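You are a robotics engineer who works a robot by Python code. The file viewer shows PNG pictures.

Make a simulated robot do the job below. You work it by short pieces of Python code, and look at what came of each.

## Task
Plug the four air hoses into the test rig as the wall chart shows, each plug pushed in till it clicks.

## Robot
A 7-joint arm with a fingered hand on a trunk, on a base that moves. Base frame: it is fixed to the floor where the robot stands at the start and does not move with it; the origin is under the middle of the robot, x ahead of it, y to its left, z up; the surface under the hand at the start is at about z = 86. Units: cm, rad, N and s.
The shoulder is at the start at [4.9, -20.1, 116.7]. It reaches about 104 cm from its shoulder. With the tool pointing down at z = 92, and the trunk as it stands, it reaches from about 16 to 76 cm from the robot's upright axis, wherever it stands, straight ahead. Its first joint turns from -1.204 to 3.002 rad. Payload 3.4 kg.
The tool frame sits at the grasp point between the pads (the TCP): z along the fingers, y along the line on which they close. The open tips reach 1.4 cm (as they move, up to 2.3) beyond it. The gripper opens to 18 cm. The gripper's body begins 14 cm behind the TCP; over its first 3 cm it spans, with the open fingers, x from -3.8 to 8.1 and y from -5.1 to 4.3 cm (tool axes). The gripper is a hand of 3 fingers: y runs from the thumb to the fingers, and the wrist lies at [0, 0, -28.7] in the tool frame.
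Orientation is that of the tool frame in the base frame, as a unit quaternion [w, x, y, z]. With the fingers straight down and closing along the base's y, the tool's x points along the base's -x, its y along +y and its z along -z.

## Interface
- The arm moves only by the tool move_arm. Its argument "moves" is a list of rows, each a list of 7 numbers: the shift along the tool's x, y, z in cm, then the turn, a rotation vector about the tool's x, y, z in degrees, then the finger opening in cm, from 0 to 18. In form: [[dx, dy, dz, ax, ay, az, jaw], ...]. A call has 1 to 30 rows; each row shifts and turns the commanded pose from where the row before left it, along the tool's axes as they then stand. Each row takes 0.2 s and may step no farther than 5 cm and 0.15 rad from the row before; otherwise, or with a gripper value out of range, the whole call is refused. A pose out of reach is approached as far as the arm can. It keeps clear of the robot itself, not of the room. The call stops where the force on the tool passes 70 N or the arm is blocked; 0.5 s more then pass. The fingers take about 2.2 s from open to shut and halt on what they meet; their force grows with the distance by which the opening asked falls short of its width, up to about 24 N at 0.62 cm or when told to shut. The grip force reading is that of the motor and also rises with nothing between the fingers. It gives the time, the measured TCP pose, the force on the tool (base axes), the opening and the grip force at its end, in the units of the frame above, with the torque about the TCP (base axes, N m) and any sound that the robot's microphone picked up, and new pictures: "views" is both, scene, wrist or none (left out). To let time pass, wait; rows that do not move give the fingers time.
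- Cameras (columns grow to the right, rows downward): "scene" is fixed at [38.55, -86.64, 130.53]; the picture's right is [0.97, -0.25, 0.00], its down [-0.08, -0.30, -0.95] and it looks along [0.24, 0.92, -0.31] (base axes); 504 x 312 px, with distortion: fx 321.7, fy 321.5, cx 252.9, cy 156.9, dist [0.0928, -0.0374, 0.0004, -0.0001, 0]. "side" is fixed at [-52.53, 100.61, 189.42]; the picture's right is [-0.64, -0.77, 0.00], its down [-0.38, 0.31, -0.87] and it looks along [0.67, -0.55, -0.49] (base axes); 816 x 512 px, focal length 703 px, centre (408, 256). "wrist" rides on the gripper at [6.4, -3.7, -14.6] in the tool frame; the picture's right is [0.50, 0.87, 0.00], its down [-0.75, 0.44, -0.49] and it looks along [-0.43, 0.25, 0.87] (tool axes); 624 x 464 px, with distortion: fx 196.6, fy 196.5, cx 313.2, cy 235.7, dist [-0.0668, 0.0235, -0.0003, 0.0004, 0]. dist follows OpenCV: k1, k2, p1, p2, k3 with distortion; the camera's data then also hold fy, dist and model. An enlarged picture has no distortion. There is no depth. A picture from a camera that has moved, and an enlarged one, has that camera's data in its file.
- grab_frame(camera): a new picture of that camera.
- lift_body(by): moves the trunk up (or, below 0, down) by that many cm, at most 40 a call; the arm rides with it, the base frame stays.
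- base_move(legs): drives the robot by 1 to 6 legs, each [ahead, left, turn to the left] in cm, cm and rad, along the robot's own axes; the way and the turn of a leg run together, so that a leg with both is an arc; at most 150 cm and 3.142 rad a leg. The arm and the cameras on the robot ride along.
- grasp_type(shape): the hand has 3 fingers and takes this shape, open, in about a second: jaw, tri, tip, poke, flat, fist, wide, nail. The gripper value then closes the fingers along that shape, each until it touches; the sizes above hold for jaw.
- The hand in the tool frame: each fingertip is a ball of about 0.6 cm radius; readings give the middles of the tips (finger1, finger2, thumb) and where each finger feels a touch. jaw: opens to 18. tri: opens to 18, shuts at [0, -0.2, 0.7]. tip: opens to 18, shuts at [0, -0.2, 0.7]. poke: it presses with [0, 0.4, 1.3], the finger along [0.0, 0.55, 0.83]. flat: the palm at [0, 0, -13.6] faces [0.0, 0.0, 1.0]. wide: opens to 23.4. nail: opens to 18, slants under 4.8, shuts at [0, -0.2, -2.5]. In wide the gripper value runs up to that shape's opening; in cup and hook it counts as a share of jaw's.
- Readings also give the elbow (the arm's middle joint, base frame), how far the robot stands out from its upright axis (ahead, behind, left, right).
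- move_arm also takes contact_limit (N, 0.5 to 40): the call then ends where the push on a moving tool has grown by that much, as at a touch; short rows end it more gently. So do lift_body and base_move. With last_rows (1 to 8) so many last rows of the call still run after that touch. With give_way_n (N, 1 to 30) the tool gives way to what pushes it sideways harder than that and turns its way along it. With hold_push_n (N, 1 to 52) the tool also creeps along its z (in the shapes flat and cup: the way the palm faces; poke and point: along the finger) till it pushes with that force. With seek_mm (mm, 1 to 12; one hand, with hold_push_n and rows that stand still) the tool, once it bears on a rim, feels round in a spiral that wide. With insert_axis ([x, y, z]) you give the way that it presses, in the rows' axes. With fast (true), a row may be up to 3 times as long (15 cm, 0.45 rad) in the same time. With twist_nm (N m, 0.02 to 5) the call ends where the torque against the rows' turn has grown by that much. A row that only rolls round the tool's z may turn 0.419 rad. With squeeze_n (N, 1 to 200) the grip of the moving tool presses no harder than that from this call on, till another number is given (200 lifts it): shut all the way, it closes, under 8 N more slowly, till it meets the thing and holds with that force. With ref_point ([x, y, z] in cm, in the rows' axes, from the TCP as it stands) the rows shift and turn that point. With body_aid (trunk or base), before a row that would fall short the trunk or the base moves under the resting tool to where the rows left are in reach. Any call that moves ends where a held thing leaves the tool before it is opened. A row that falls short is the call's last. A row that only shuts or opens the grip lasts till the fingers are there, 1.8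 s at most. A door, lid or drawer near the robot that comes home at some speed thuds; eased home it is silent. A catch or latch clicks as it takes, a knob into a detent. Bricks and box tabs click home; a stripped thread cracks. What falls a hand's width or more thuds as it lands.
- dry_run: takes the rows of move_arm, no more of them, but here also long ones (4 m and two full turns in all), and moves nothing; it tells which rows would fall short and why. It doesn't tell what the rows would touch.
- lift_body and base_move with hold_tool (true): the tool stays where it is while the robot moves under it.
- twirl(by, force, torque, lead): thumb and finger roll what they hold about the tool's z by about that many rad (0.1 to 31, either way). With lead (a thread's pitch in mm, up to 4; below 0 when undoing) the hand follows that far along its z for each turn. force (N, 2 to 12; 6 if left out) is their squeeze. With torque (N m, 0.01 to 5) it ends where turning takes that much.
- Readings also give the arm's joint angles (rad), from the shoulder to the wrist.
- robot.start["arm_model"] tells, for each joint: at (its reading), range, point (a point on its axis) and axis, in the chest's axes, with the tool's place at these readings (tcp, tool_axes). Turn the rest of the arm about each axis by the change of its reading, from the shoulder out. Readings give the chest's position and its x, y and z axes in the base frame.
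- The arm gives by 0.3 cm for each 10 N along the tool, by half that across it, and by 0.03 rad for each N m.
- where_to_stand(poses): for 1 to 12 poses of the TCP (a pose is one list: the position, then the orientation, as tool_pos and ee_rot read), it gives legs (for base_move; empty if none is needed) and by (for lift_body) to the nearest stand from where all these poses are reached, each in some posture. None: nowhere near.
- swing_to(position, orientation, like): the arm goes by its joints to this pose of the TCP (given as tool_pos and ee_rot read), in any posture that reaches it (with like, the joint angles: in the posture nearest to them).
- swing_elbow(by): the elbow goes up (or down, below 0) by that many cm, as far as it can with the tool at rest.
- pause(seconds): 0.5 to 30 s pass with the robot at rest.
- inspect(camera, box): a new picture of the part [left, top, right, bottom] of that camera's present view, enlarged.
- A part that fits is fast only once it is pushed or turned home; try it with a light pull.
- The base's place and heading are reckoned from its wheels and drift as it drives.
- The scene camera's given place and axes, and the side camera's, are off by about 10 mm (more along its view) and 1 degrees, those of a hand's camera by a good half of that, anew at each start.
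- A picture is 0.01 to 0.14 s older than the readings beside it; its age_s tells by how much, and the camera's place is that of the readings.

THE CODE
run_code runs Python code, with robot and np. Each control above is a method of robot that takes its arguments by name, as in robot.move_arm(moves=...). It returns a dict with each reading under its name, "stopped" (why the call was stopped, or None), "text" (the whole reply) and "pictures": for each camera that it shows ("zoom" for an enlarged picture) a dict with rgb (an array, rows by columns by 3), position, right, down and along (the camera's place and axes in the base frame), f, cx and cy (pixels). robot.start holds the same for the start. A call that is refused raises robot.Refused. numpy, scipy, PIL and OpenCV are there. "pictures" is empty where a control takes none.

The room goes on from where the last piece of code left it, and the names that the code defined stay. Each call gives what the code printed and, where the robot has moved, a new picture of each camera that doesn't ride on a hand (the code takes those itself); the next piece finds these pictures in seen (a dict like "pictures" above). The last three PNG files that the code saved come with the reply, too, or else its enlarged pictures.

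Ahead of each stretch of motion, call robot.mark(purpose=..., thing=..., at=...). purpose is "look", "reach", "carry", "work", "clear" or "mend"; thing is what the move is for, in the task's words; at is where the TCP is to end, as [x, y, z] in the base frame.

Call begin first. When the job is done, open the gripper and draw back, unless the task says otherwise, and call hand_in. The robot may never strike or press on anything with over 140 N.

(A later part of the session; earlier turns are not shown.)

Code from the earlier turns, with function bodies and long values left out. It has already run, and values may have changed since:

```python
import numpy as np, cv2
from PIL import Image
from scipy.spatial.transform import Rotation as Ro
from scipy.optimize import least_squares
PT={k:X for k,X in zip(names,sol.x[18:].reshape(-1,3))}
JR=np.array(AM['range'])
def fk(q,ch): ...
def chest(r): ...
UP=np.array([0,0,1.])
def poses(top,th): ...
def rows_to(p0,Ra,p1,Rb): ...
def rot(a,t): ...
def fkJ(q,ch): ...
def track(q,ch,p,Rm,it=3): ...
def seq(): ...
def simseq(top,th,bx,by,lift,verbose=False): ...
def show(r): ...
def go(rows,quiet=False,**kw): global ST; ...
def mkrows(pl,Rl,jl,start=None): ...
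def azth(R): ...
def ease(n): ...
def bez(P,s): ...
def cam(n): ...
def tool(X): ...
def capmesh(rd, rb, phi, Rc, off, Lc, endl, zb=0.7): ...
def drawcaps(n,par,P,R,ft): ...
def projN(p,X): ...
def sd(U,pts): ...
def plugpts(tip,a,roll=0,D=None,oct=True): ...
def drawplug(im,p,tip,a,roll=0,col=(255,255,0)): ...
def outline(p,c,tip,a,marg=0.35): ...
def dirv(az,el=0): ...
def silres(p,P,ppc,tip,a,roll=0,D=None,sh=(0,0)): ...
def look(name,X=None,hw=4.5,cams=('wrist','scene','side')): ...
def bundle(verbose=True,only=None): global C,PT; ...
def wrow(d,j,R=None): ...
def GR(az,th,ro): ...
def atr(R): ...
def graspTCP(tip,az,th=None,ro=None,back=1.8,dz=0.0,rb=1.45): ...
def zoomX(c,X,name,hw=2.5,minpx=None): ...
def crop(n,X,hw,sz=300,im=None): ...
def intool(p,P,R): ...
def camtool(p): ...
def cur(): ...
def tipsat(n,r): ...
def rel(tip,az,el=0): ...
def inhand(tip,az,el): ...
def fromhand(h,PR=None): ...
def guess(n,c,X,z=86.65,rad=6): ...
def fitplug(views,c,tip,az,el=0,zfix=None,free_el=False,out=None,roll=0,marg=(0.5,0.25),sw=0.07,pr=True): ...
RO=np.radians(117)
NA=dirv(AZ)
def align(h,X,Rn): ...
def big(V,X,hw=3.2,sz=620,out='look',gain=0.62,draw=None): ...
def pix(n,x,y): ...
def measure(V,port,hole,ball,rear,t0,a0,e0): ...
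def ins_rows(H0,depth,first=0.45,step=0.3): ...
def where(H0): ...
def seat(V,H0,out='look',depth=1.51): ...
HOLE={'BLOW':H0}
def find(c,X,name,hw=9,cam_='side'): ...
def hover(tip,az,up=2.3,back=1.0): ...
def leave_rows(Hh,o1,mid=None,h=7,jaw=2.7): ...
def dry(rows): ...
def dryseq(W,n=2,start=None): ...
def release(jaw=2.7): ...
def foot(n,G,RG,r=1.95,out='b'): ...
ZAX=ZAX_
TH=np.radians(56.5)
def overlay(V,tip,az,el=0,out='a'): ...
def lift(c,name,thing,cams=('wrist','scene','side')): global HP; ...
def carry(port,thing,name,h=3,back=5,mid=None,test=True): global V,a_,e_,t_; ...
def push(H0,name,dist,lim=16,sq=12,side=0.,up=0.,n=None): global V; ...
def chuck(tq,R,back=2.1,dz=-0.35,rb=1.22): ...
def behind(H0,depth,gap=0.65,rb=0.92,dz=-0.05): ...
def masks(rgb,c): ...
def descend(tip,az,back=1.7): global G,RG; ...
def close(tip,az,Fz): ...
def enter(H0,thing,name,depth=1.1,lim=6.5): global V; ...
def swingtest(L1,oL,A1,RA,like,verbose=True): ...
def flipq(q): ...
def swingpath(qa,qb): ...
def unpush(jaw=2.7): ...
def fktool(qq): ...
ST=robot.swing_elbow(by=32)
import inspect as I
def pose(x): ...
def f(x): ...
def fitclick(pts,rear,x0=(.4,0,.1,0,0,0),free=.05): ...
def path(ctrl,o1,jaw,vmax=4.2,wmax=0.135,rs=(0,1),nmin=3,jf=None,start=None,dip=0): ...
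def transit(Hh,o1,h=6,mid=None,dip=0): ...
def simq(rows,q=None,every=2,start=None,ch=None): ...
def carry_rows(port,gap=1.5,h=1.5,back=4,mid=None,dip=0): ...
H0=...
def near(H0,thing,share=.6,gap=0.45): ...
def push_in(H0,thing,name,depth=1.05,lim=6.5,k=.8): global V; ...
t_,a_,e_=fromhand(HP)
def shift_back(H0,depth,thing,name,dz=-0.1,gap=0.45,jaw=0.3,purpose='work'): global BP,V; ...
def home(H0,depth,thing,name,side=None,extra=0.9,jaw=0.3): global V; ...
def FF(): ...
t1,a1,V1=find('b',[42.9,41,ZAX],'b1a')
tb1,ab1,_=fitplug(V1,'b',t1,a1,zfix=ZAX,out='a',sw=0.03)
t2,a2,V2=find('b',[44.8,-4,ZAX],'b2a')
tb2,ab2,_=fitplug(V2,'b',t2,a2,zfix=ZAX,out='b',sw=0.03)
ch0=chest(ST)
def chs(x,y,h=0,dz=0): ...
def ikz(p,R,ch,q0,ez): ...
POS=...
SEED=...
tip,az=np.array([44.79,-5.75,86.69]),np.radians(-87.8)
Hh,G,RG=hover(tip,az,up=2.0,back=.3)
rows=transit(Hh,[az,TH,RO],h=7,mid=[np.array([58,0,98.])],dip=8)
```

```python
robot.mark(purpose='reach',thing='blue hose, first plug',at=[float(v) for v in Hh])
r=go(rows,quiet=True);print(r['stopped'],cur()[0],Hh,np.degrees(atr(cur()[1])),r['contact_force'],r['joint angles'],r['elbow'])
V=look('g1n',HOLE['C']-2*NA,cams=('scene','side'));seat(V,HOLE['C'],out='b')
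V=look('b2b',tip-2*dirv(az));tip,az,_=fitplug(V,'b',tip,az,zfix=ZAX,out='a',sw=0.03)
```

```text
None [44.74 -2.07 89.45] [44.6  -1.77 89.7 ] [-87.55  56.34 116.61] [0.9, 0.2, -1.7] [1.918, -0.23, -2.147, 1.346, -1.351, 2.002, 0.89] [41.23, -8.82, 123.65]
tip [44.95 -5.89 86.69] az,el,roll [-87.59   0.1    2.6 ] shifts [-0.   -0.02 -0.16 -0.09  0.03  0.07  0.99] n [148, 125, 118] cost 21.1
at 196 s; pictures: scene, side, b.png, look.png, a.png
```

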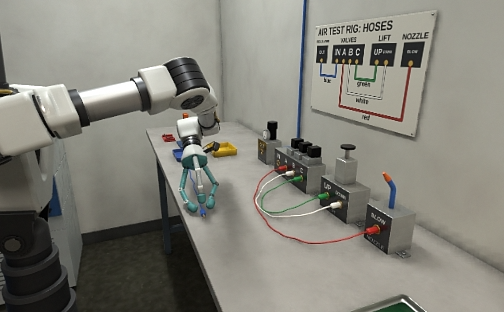

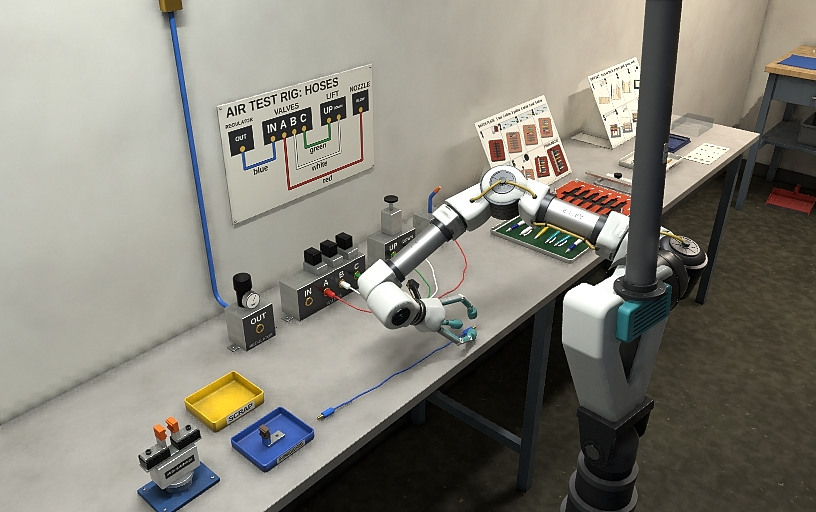

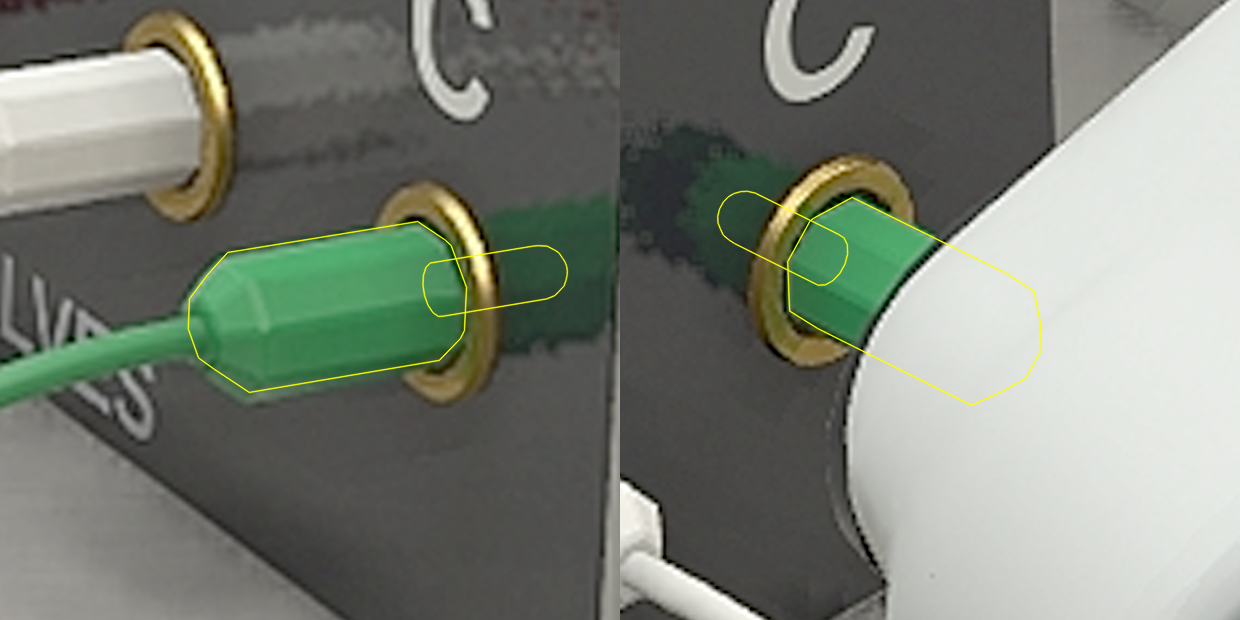

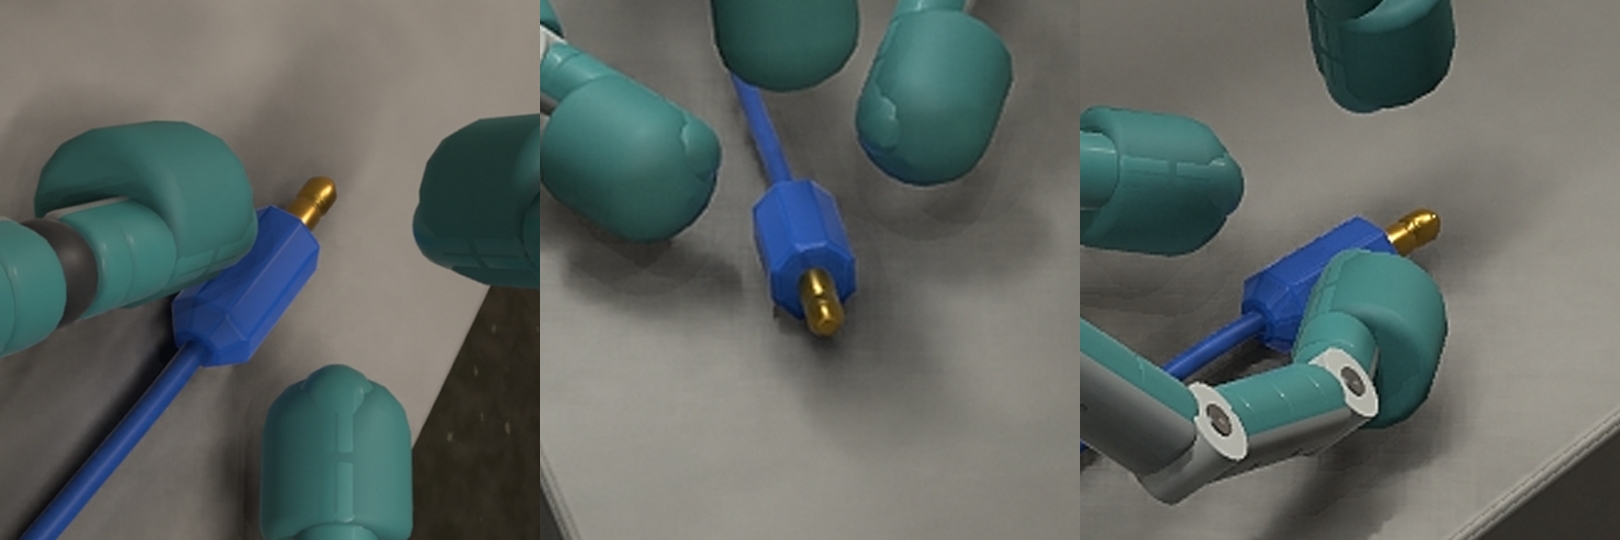

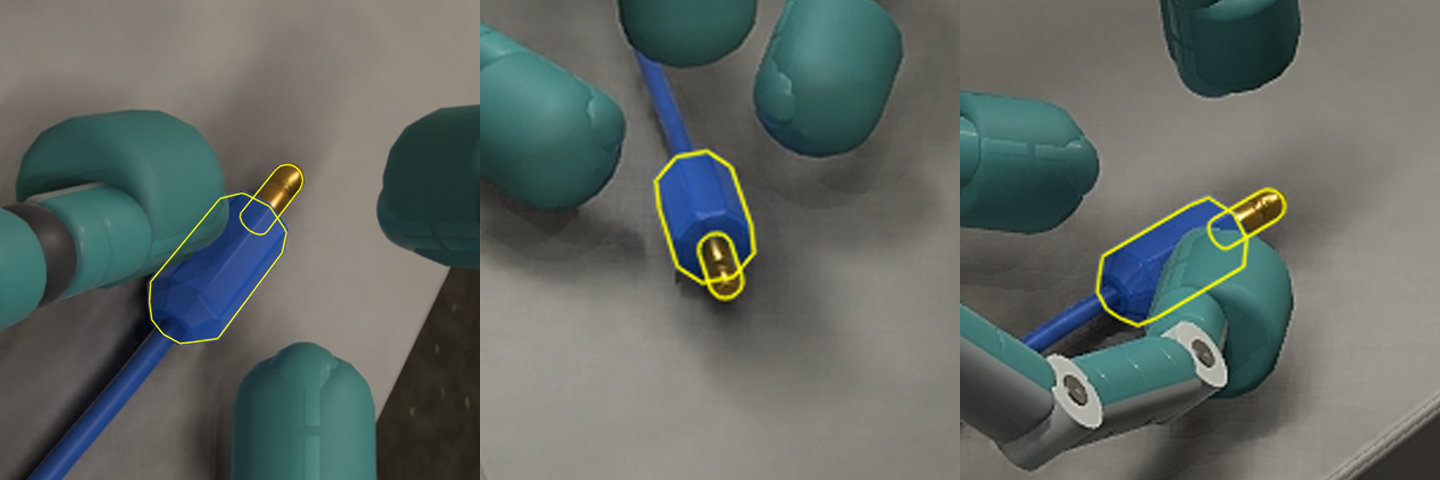

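```python
G,RG=graspTCP(tip,az,dz=0.08,rb=1.3,back=1.9)
robot.mark(purpose='reach',thing='blue hose, first plug',at=[float(v) for v in G])
Fz=descend(tip,az,back=1.9);print(ST['joint angles'],ST['elbow'],np.degrees(atr(cur()[1])))
V=look('b2c',tip-2*dirv(az));overlay(V,tip,az,0,'look')
```

```text
down None [44.64 -2.1  87.71] [44.77 -2.26 87.7 ] F [0.7, 0.3, 8.6] 2.04 0.1
tips vs plug face (fwd,left,up): [array([-0.76, -0.24,  2.03]), array([-2.  , -1.55,  0.05]), array([-2.09,  1.34,  0.03])]
touch: [None, array([-2.58, -2.16, -0.67]), array([-1.68,  1.18, -0.7 ])]
[1.885, -0.237, -2.168, 1.328, -1.367, 1.984, 0.897] [41.34, -8.77, 122.4] [-87.65  56.49 116.49]
at 197 s; pictures: scene, side, look.png
```

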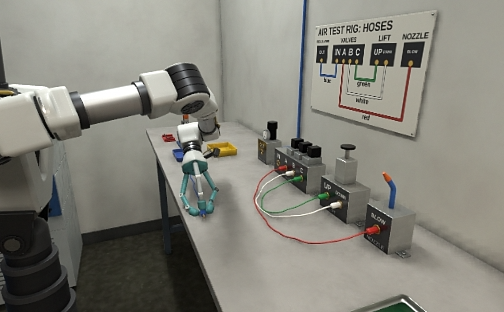

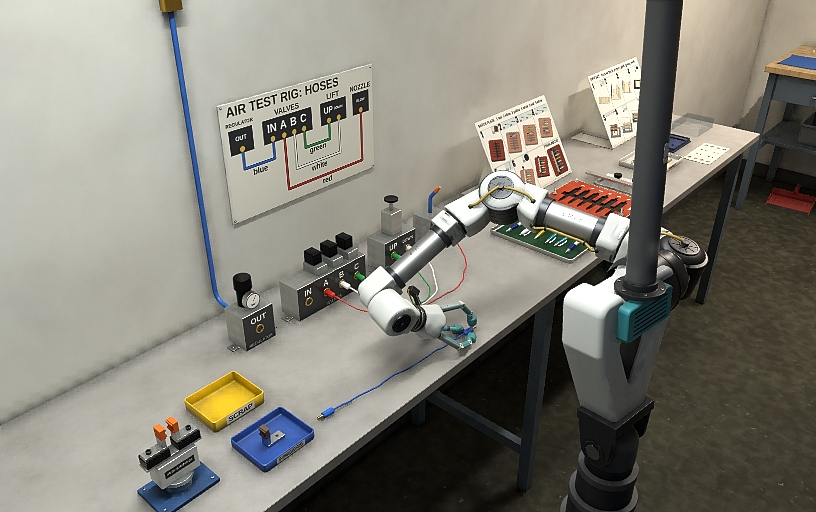

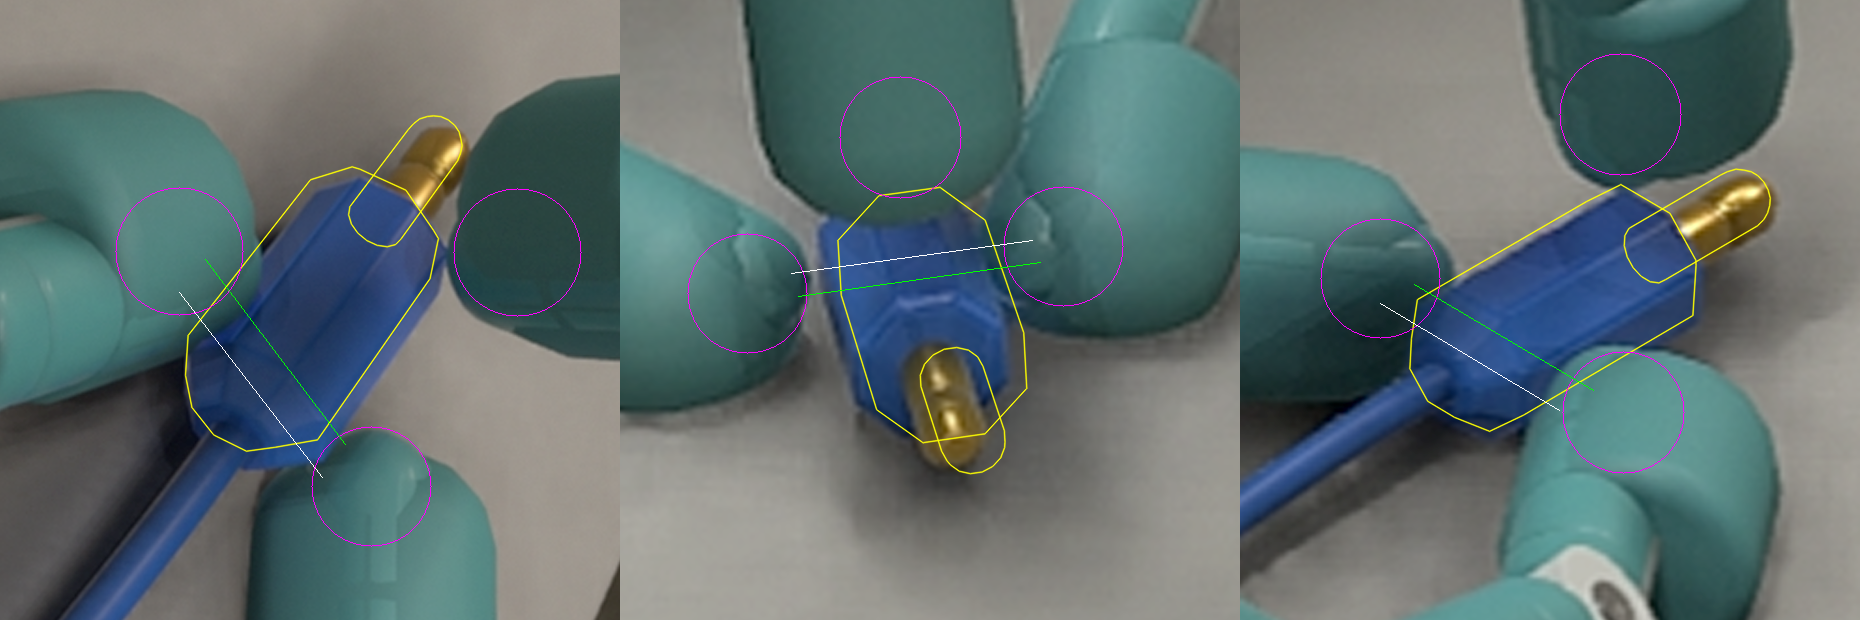

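```python
robot.mark(purpose='reach',thing='blue hose, first plug',at=[float(v) for v in cur()[0]])
close(tip,az,Fz+.8)
V=look('b2d',tip-2*dirv(az));overlay(V,tip,az,0,'look')
```

```text
shut None F [-0.4, -0.7, 1.7] gap 1.3 3.8 [[0.56, 0.29, 0.75], [-0.85, 0.76, 0.67], [-0.01, -1.28, 0.62]]
tips vs plug face (fwd,left,up): [array([-1.33, -0.24,  1.09]), array([-1.98, -1.3 ,  0.26]), array([-2.11,  0.9 ,  0.15])]
touch: [array([-1.24, -0.24,  0.81]), array([-2.06, -0.91,  0.17]), array([-2.14,  0.5 ,  0.16])]
at 198 s; pictures: scene, side, look.png
```

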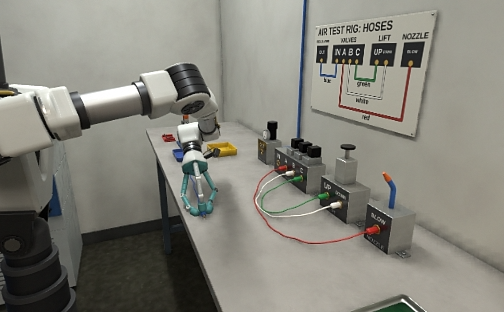

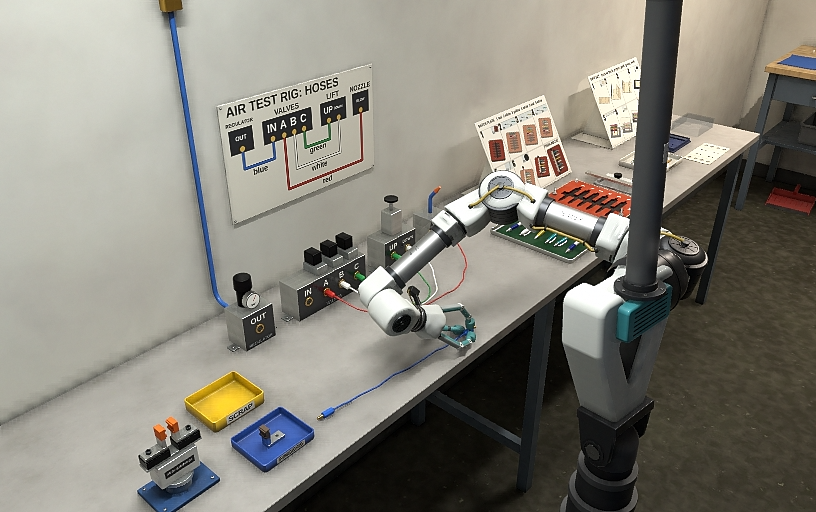

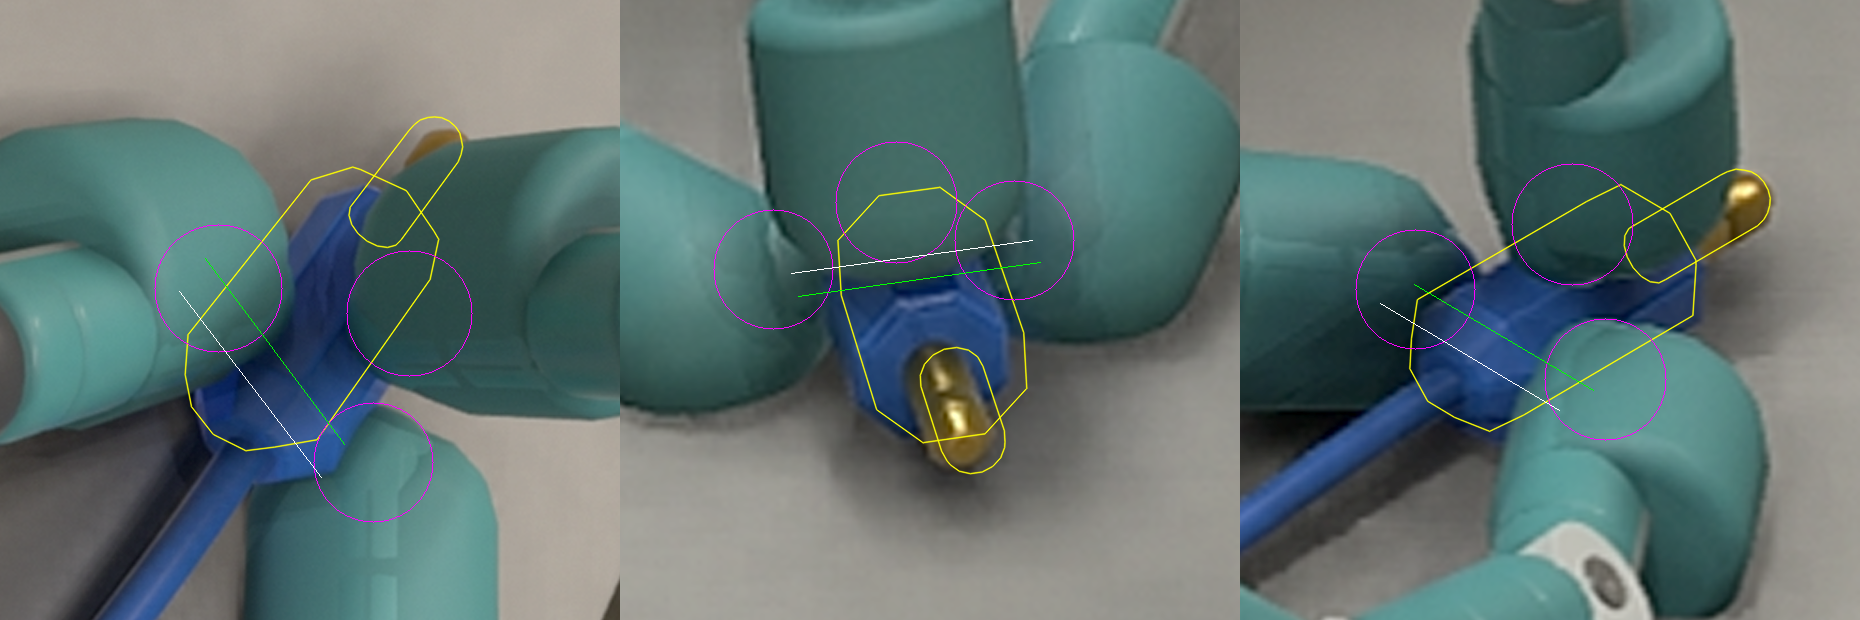

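```python
s_=np.cross(UP,dirv(az))
HP=inhand(tip-UP*.15-s_*.15,az,-0.05)
rows,T,RT=carry_rows('IN',h=6,back=7);simq(rows,every=3)
carry('IN','blue plug to port IN','b2e',h=6,back=7)
```

```text
0 [44.6 -2.1 88.1] [ 1.99 -0.3  -2.29  1.34 -1.23  1.86  0.86] 0.0 [ 40.  -6. 126.]
3 [44.7 -1.9 89.8] [ 2.04 -0.3  -2.29  1.38 -1.22  1.85  0.83] 0.0 [ 39.  -6. 128.]
6 [46.2 -0.2 91.6] [ 2.11 -0.32 -2.22  1.47 -1.34  1.83  0.73] 0.0 [ 38.  -5. 130.]
9 [50.1  4.2 93.2] [ 2.12 -0.33 -2.12  1.5  -1.57  1.82  0.55] 0.0 [ 38.  -5. 130.]
12 [56.1 10.5 93.9] [ 2.03 -0.29 -1.98  1.51 -1.92  1.79  0.28] 0.0 [ 39.  -6. 128.]
15 [62.4 16.6 93.6] [ 1.82 -0.16 -1.78  1.53 -2.36  1.73 -0.1 ] 0.0 [ 42. -11. 121.]
18 [67.4 20.3 92.7] [ 1.76 -0.05 -1.75  1.54 -2.52  1.44 -0.33] 0.0 [ 43. -15. 119.]
21 [70.2 21.6 91.7] [ 1.74 -0.03 -1.77  1.48 -2.54  1.3  -0.41] 0.0 [ 43. -15. 119.]
22 [70.6 21.7 91.5] [ 1.74 -0.04 -1.77  1.46 -2.54  1.28 -0.41] 0.0 [ 43. -15. 118.]
23 [70.63 21.7  91.39] [  7.68  59.28 116.99] every row is in reach
None [70.79 21.97 91.4 ] [-0.1, 0.0, 0.0] gap 1.24 4.0 [[0.63, 0.15, 0.74], [-1.01, 0.7, 0.69], [-0.01, -1.28, 0.62]] [1.997, -0.183, -2.082, 1.421, -2.302, 1.089, -0.171] [40.45, -10.17, 126.8]
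at 204 s; pictures: scene, side, look.png
```

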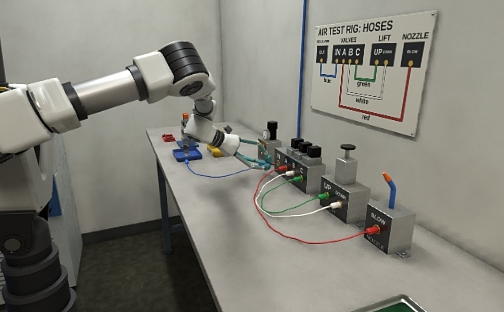

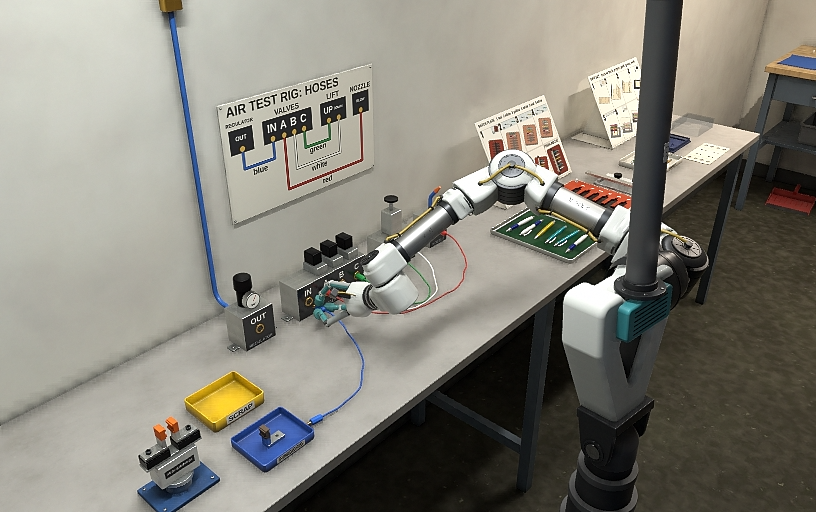

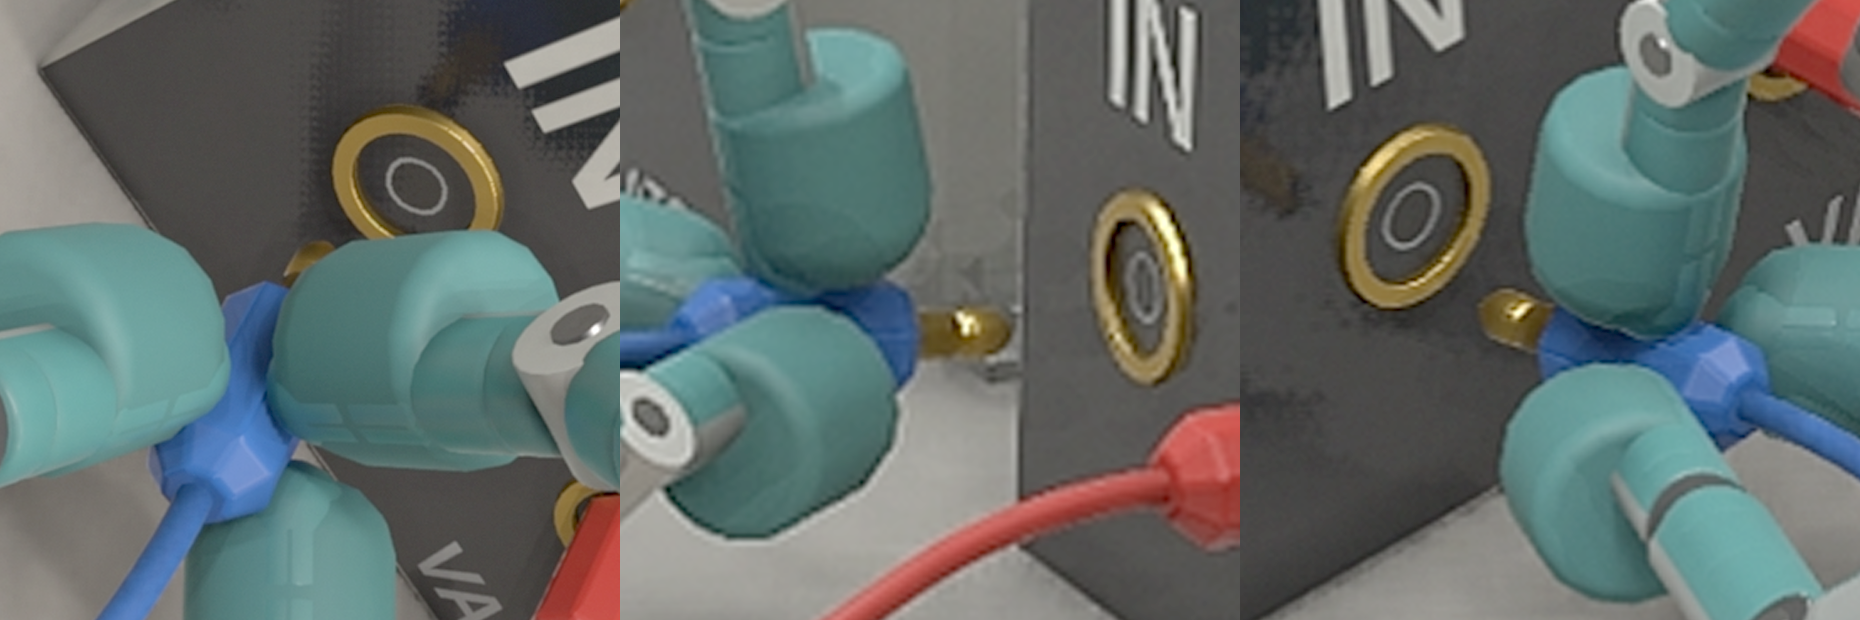

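```python
H0,tip2,az2,el2=measure(V,'IN',[(416,186),(1144,287),(1411,217)],[(316,268),(987,332),(1503,314)],[(196,495),(689,342),(1746,402)],t_,a_,e_)
HP=inhand(tip2,az2,el2);rel(tip2,az2,el2)
z=robot.inspect(camera='side',box=[225,375,365,480])['pictures']['zoom'];Image.fromarray(z['rgb']).save('c.png')
```

```text
hole [76.03 22.61 90.49] vs [75.93 22.52 90.45] view shifts [array([ 0.07, -0.08]), array([-0.03,  0.05]), array([0.05, 0.03])] cost 4.6
tip - hole (fwd,left,up) [-1.64  0.28 -0.42] yaw,pitch [ 3.22 -6.17]
tips vs plug face (fwd,left,up): [array([-1.31,  0.11,  1.2 ]), array([-1.92, -1.08,  0.11]), array([-1.87,  1.14,  0.15])]
touch: [array([-1.37,  0.01,  0.66]), array([-1.89, -0.61,  0.16]), array([-1.83,  0.71,  0.17])]
at 204 s; pictures: a.png, c.png
```

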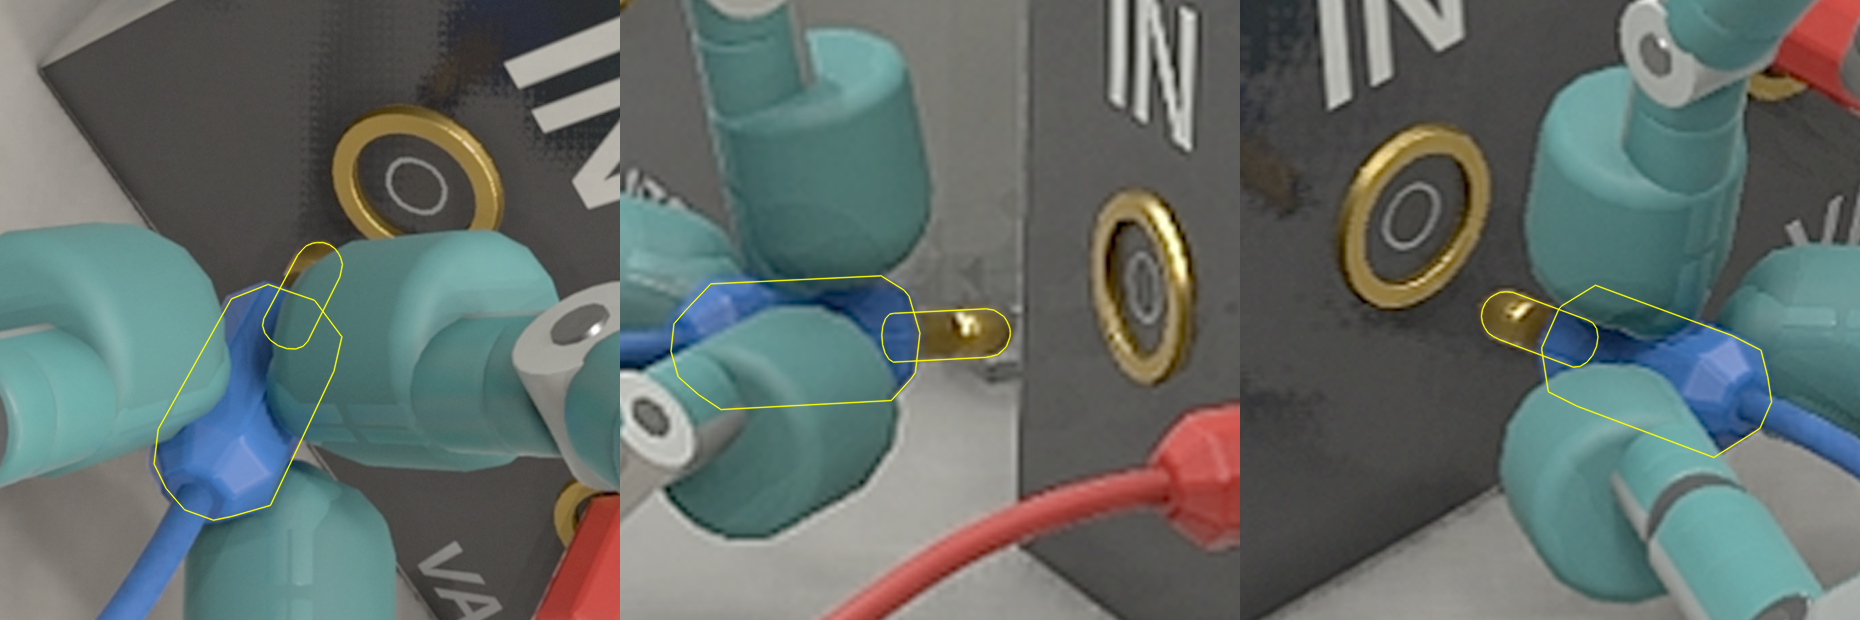

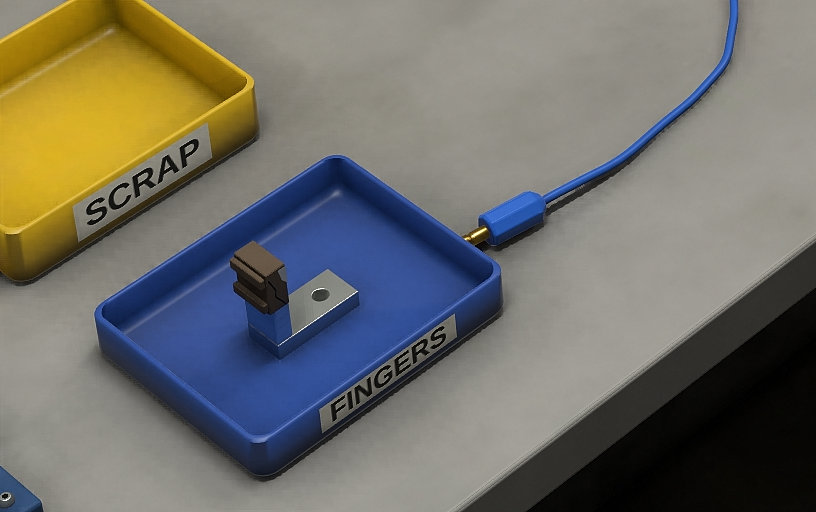

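```python
near(H0,'blue plug to port IN',share=.85,gap=.5)
t_,a_,e_=fromhand(HP);V=look('b2f',H0-1.5*NA,hw=3.5);big(V,H0-1.2*NA,hw=2.4,draw=lambda im,p,n:drawplug(im,p,t_,dirv(a_,e_)))
```

```text
None gap 1.24 4.1 [1.974, -0.229, -2.11, 1.403, -2.391, 1.162, -0.073] [40.54, -8.73, 126.06]
stem tip by the hand (fwd,left,up) [-0.68 -0.19 -0.16] force [ 0.52  0.13 -0.6 ]
at 205 s; pictures: scene, side, look.png
```

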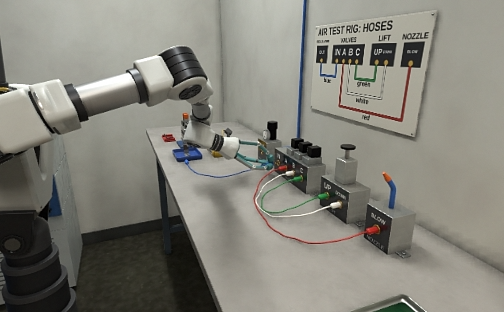

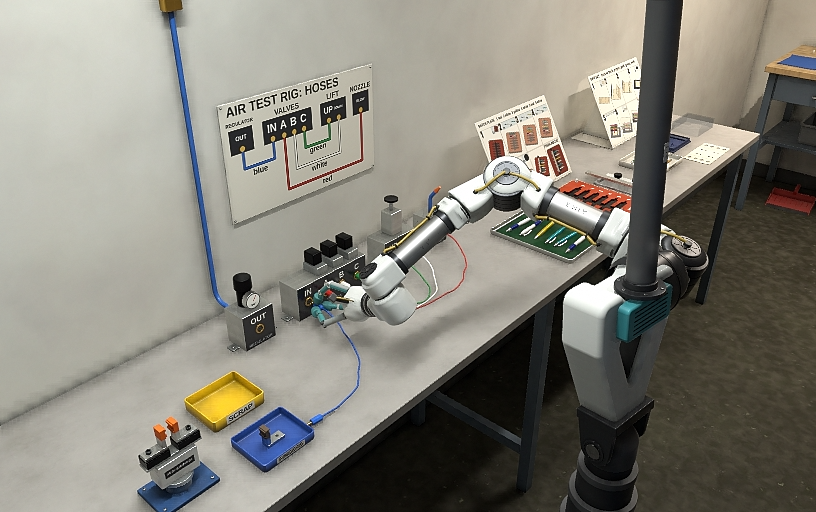

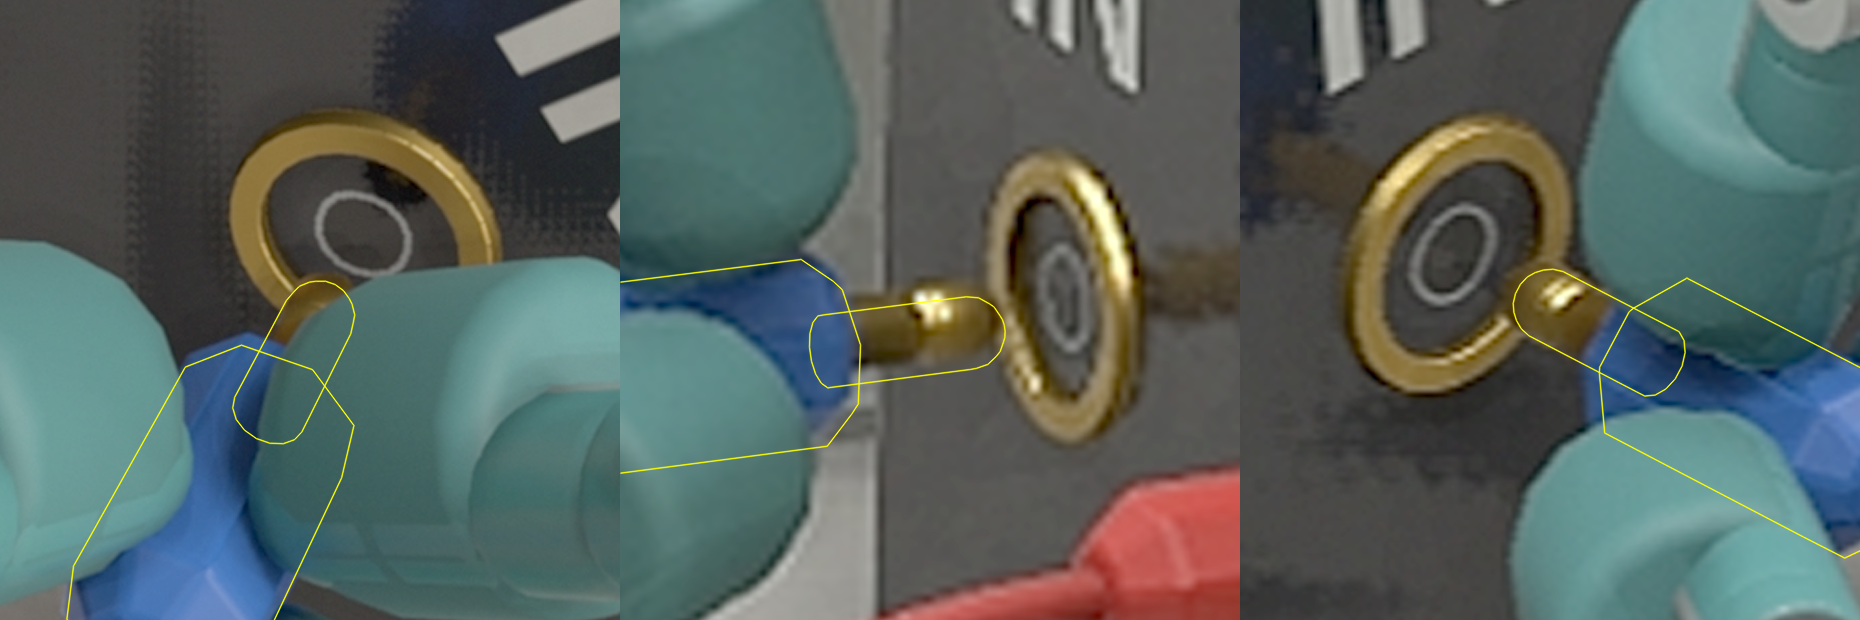

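```python
H1,tip2,az2,el2=measure(V,'IN',[(363,234),(1064,298),(1453,255)],[(322,310),(965,318),(1543,298)],[None,None,None],t_,a_,e_)
```

```text
hole [75.98 22.54 90.46] vs [75.93 22.52 90.45] view shifts [array([0.03, 0.02]), array([-0.02,  0.01]), array([-0.03,  0.01])] cost 1.8
tip - hole (fwd,left,up) [-0.63 -0.08 -0.05] yaw,pitch [ 0.65 -1.23]
at 205 s; pictures: a.png
```

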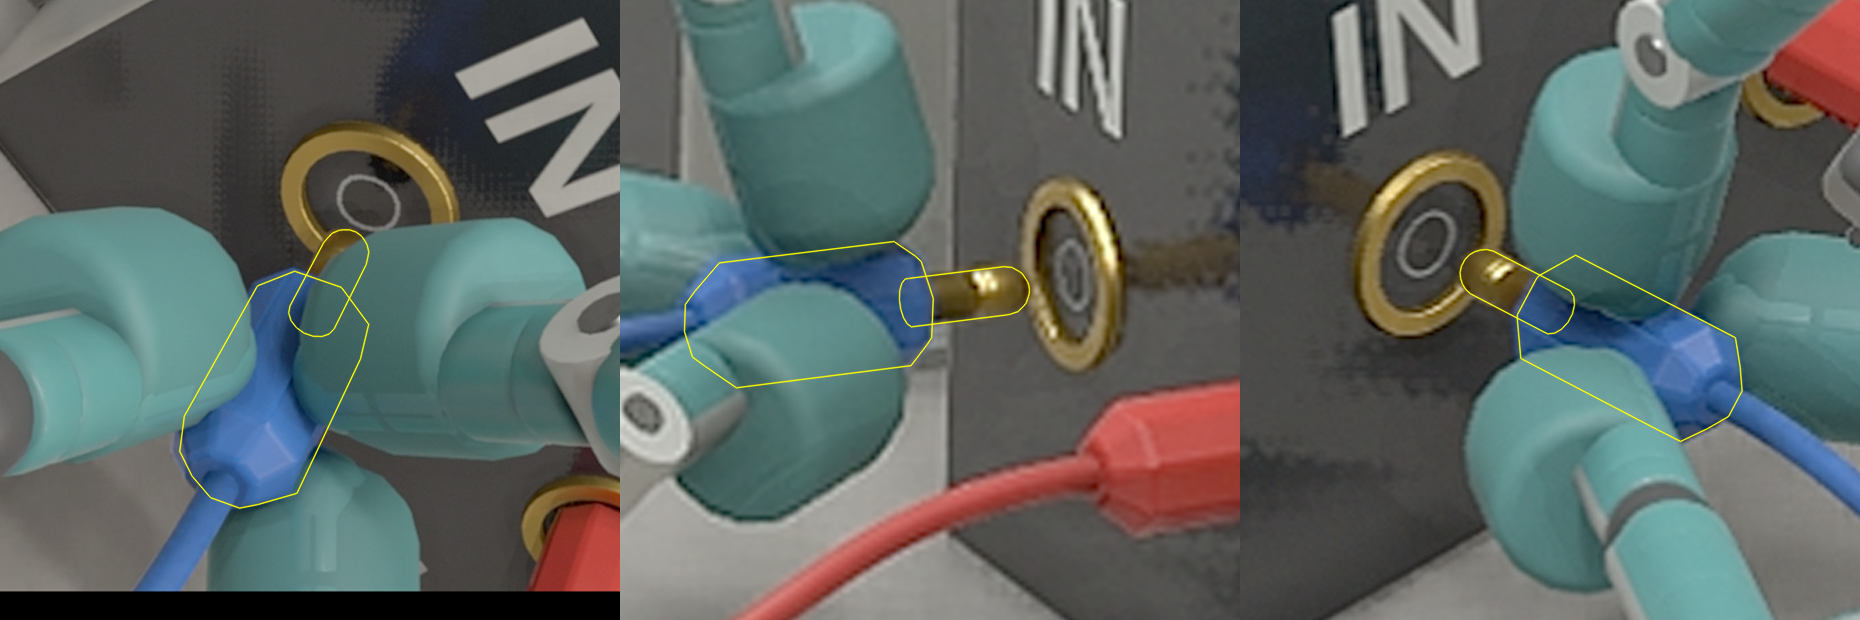

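```python
H0=H1;HP=inhand(tip2,az2,el2)
push_in(H0,'push blue plug into IN','b2g',depth=1.05,k=1.0)
```

```text
None None gap 1.25 5.8 [1.958, -0.234, -2.11, 1.34, -2.384, 1.126, -0.113]
stem tip by the hand (fwd,left,up) [1.02 0.22 0.19] force [-3.72 -0.6   0.7 ]
tips vs plug face (fwd,left,up): [array([-1.27,  0.11,  1.29]), array([-1.69, -0.97,  0.28]), array([-1.57,  1.3 ,  0.26])]
touch: [array([-1.23,  0.19,  0.88]), array([-1.68, -0.4 ,  0.25]), array([-1.57,  0.9 ,  0.18])]
at 207 s; pictures: scene, side, look.png
```

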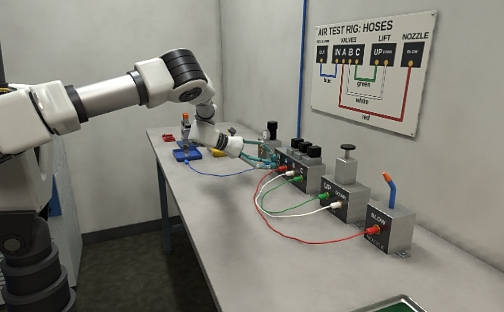

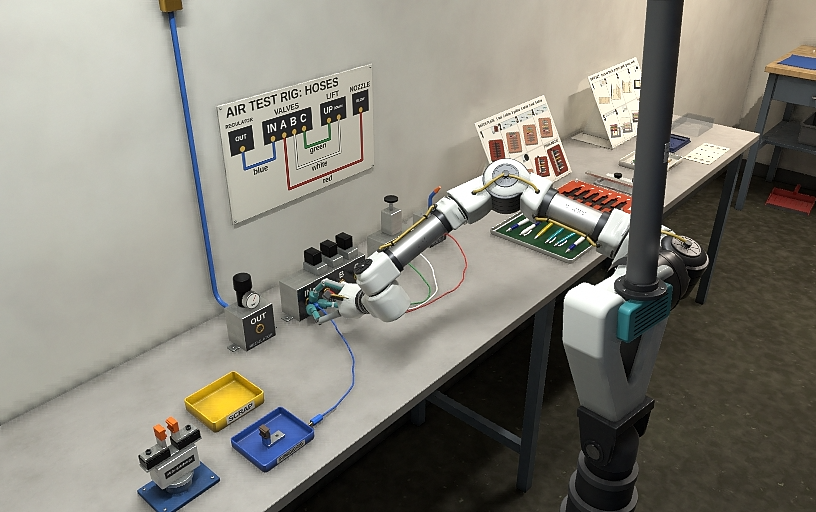

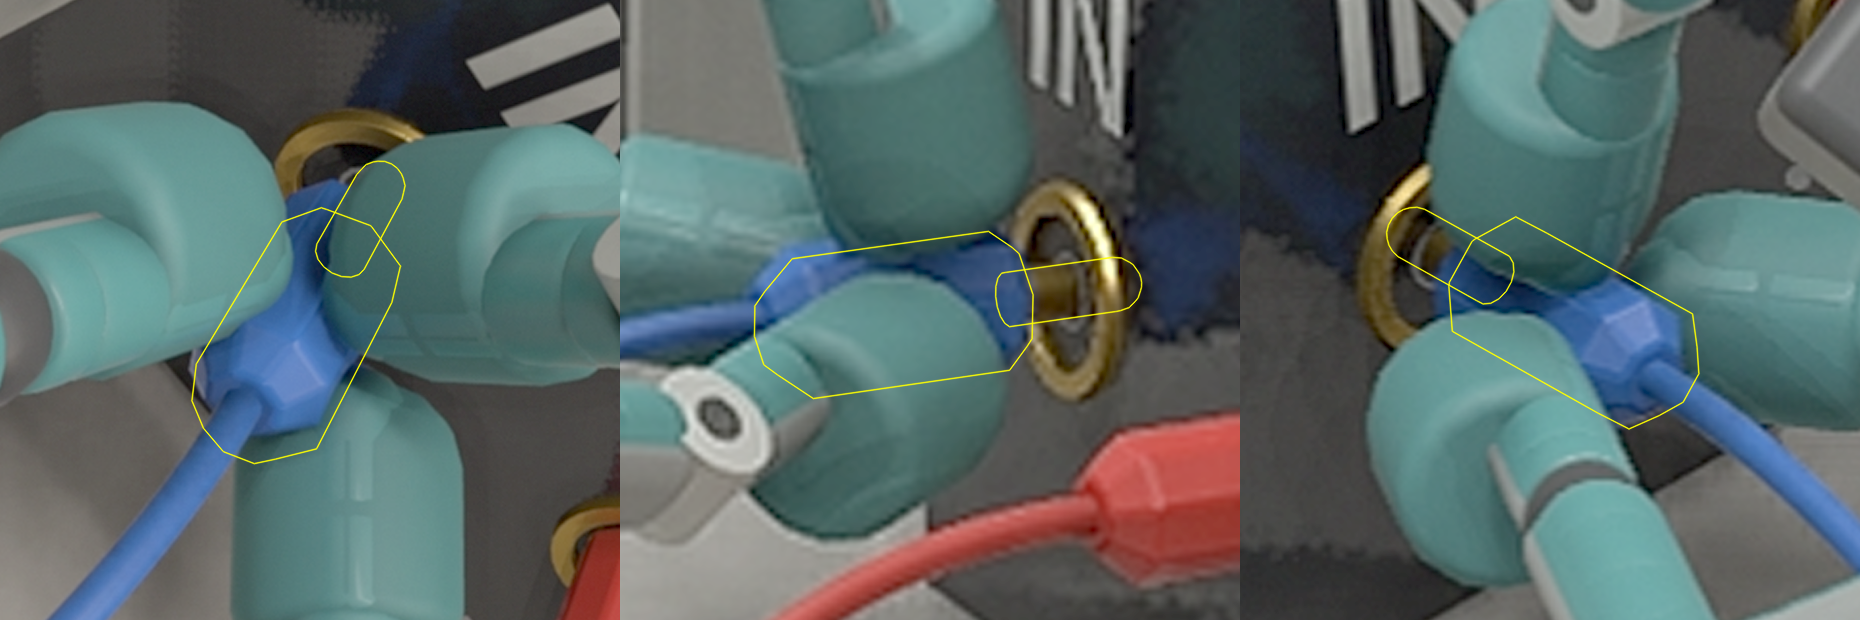

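```python
THP=np.radians(68)
shift_back(H0,0.88,'push blue plug into IN','b2h',dz=0.0,gap=.5,jaw=.3)
```

```text
None None [71.63 21.96 91.12] [71.72 21.95 91.15] [-3.0, -1.1, 0.2] 0.0 5.2 [1.958, -0.232, -2.142, 1.45, -2.506, 1.185, -0.04] [40.48, -8.66, 125.48]
tips vs plug face (fwd,left,up): [array([-2.82, -0.01,  0.91]), array([-3.  , -0.57,  0.03]), array([-3.08,  0.59,  0.11])]
touch: [array([-2.37,  0.08,  0.74]), array([-2.81, -0.37,  0.24]), None]
at 211 s; pictures: scene, side, look.png
```

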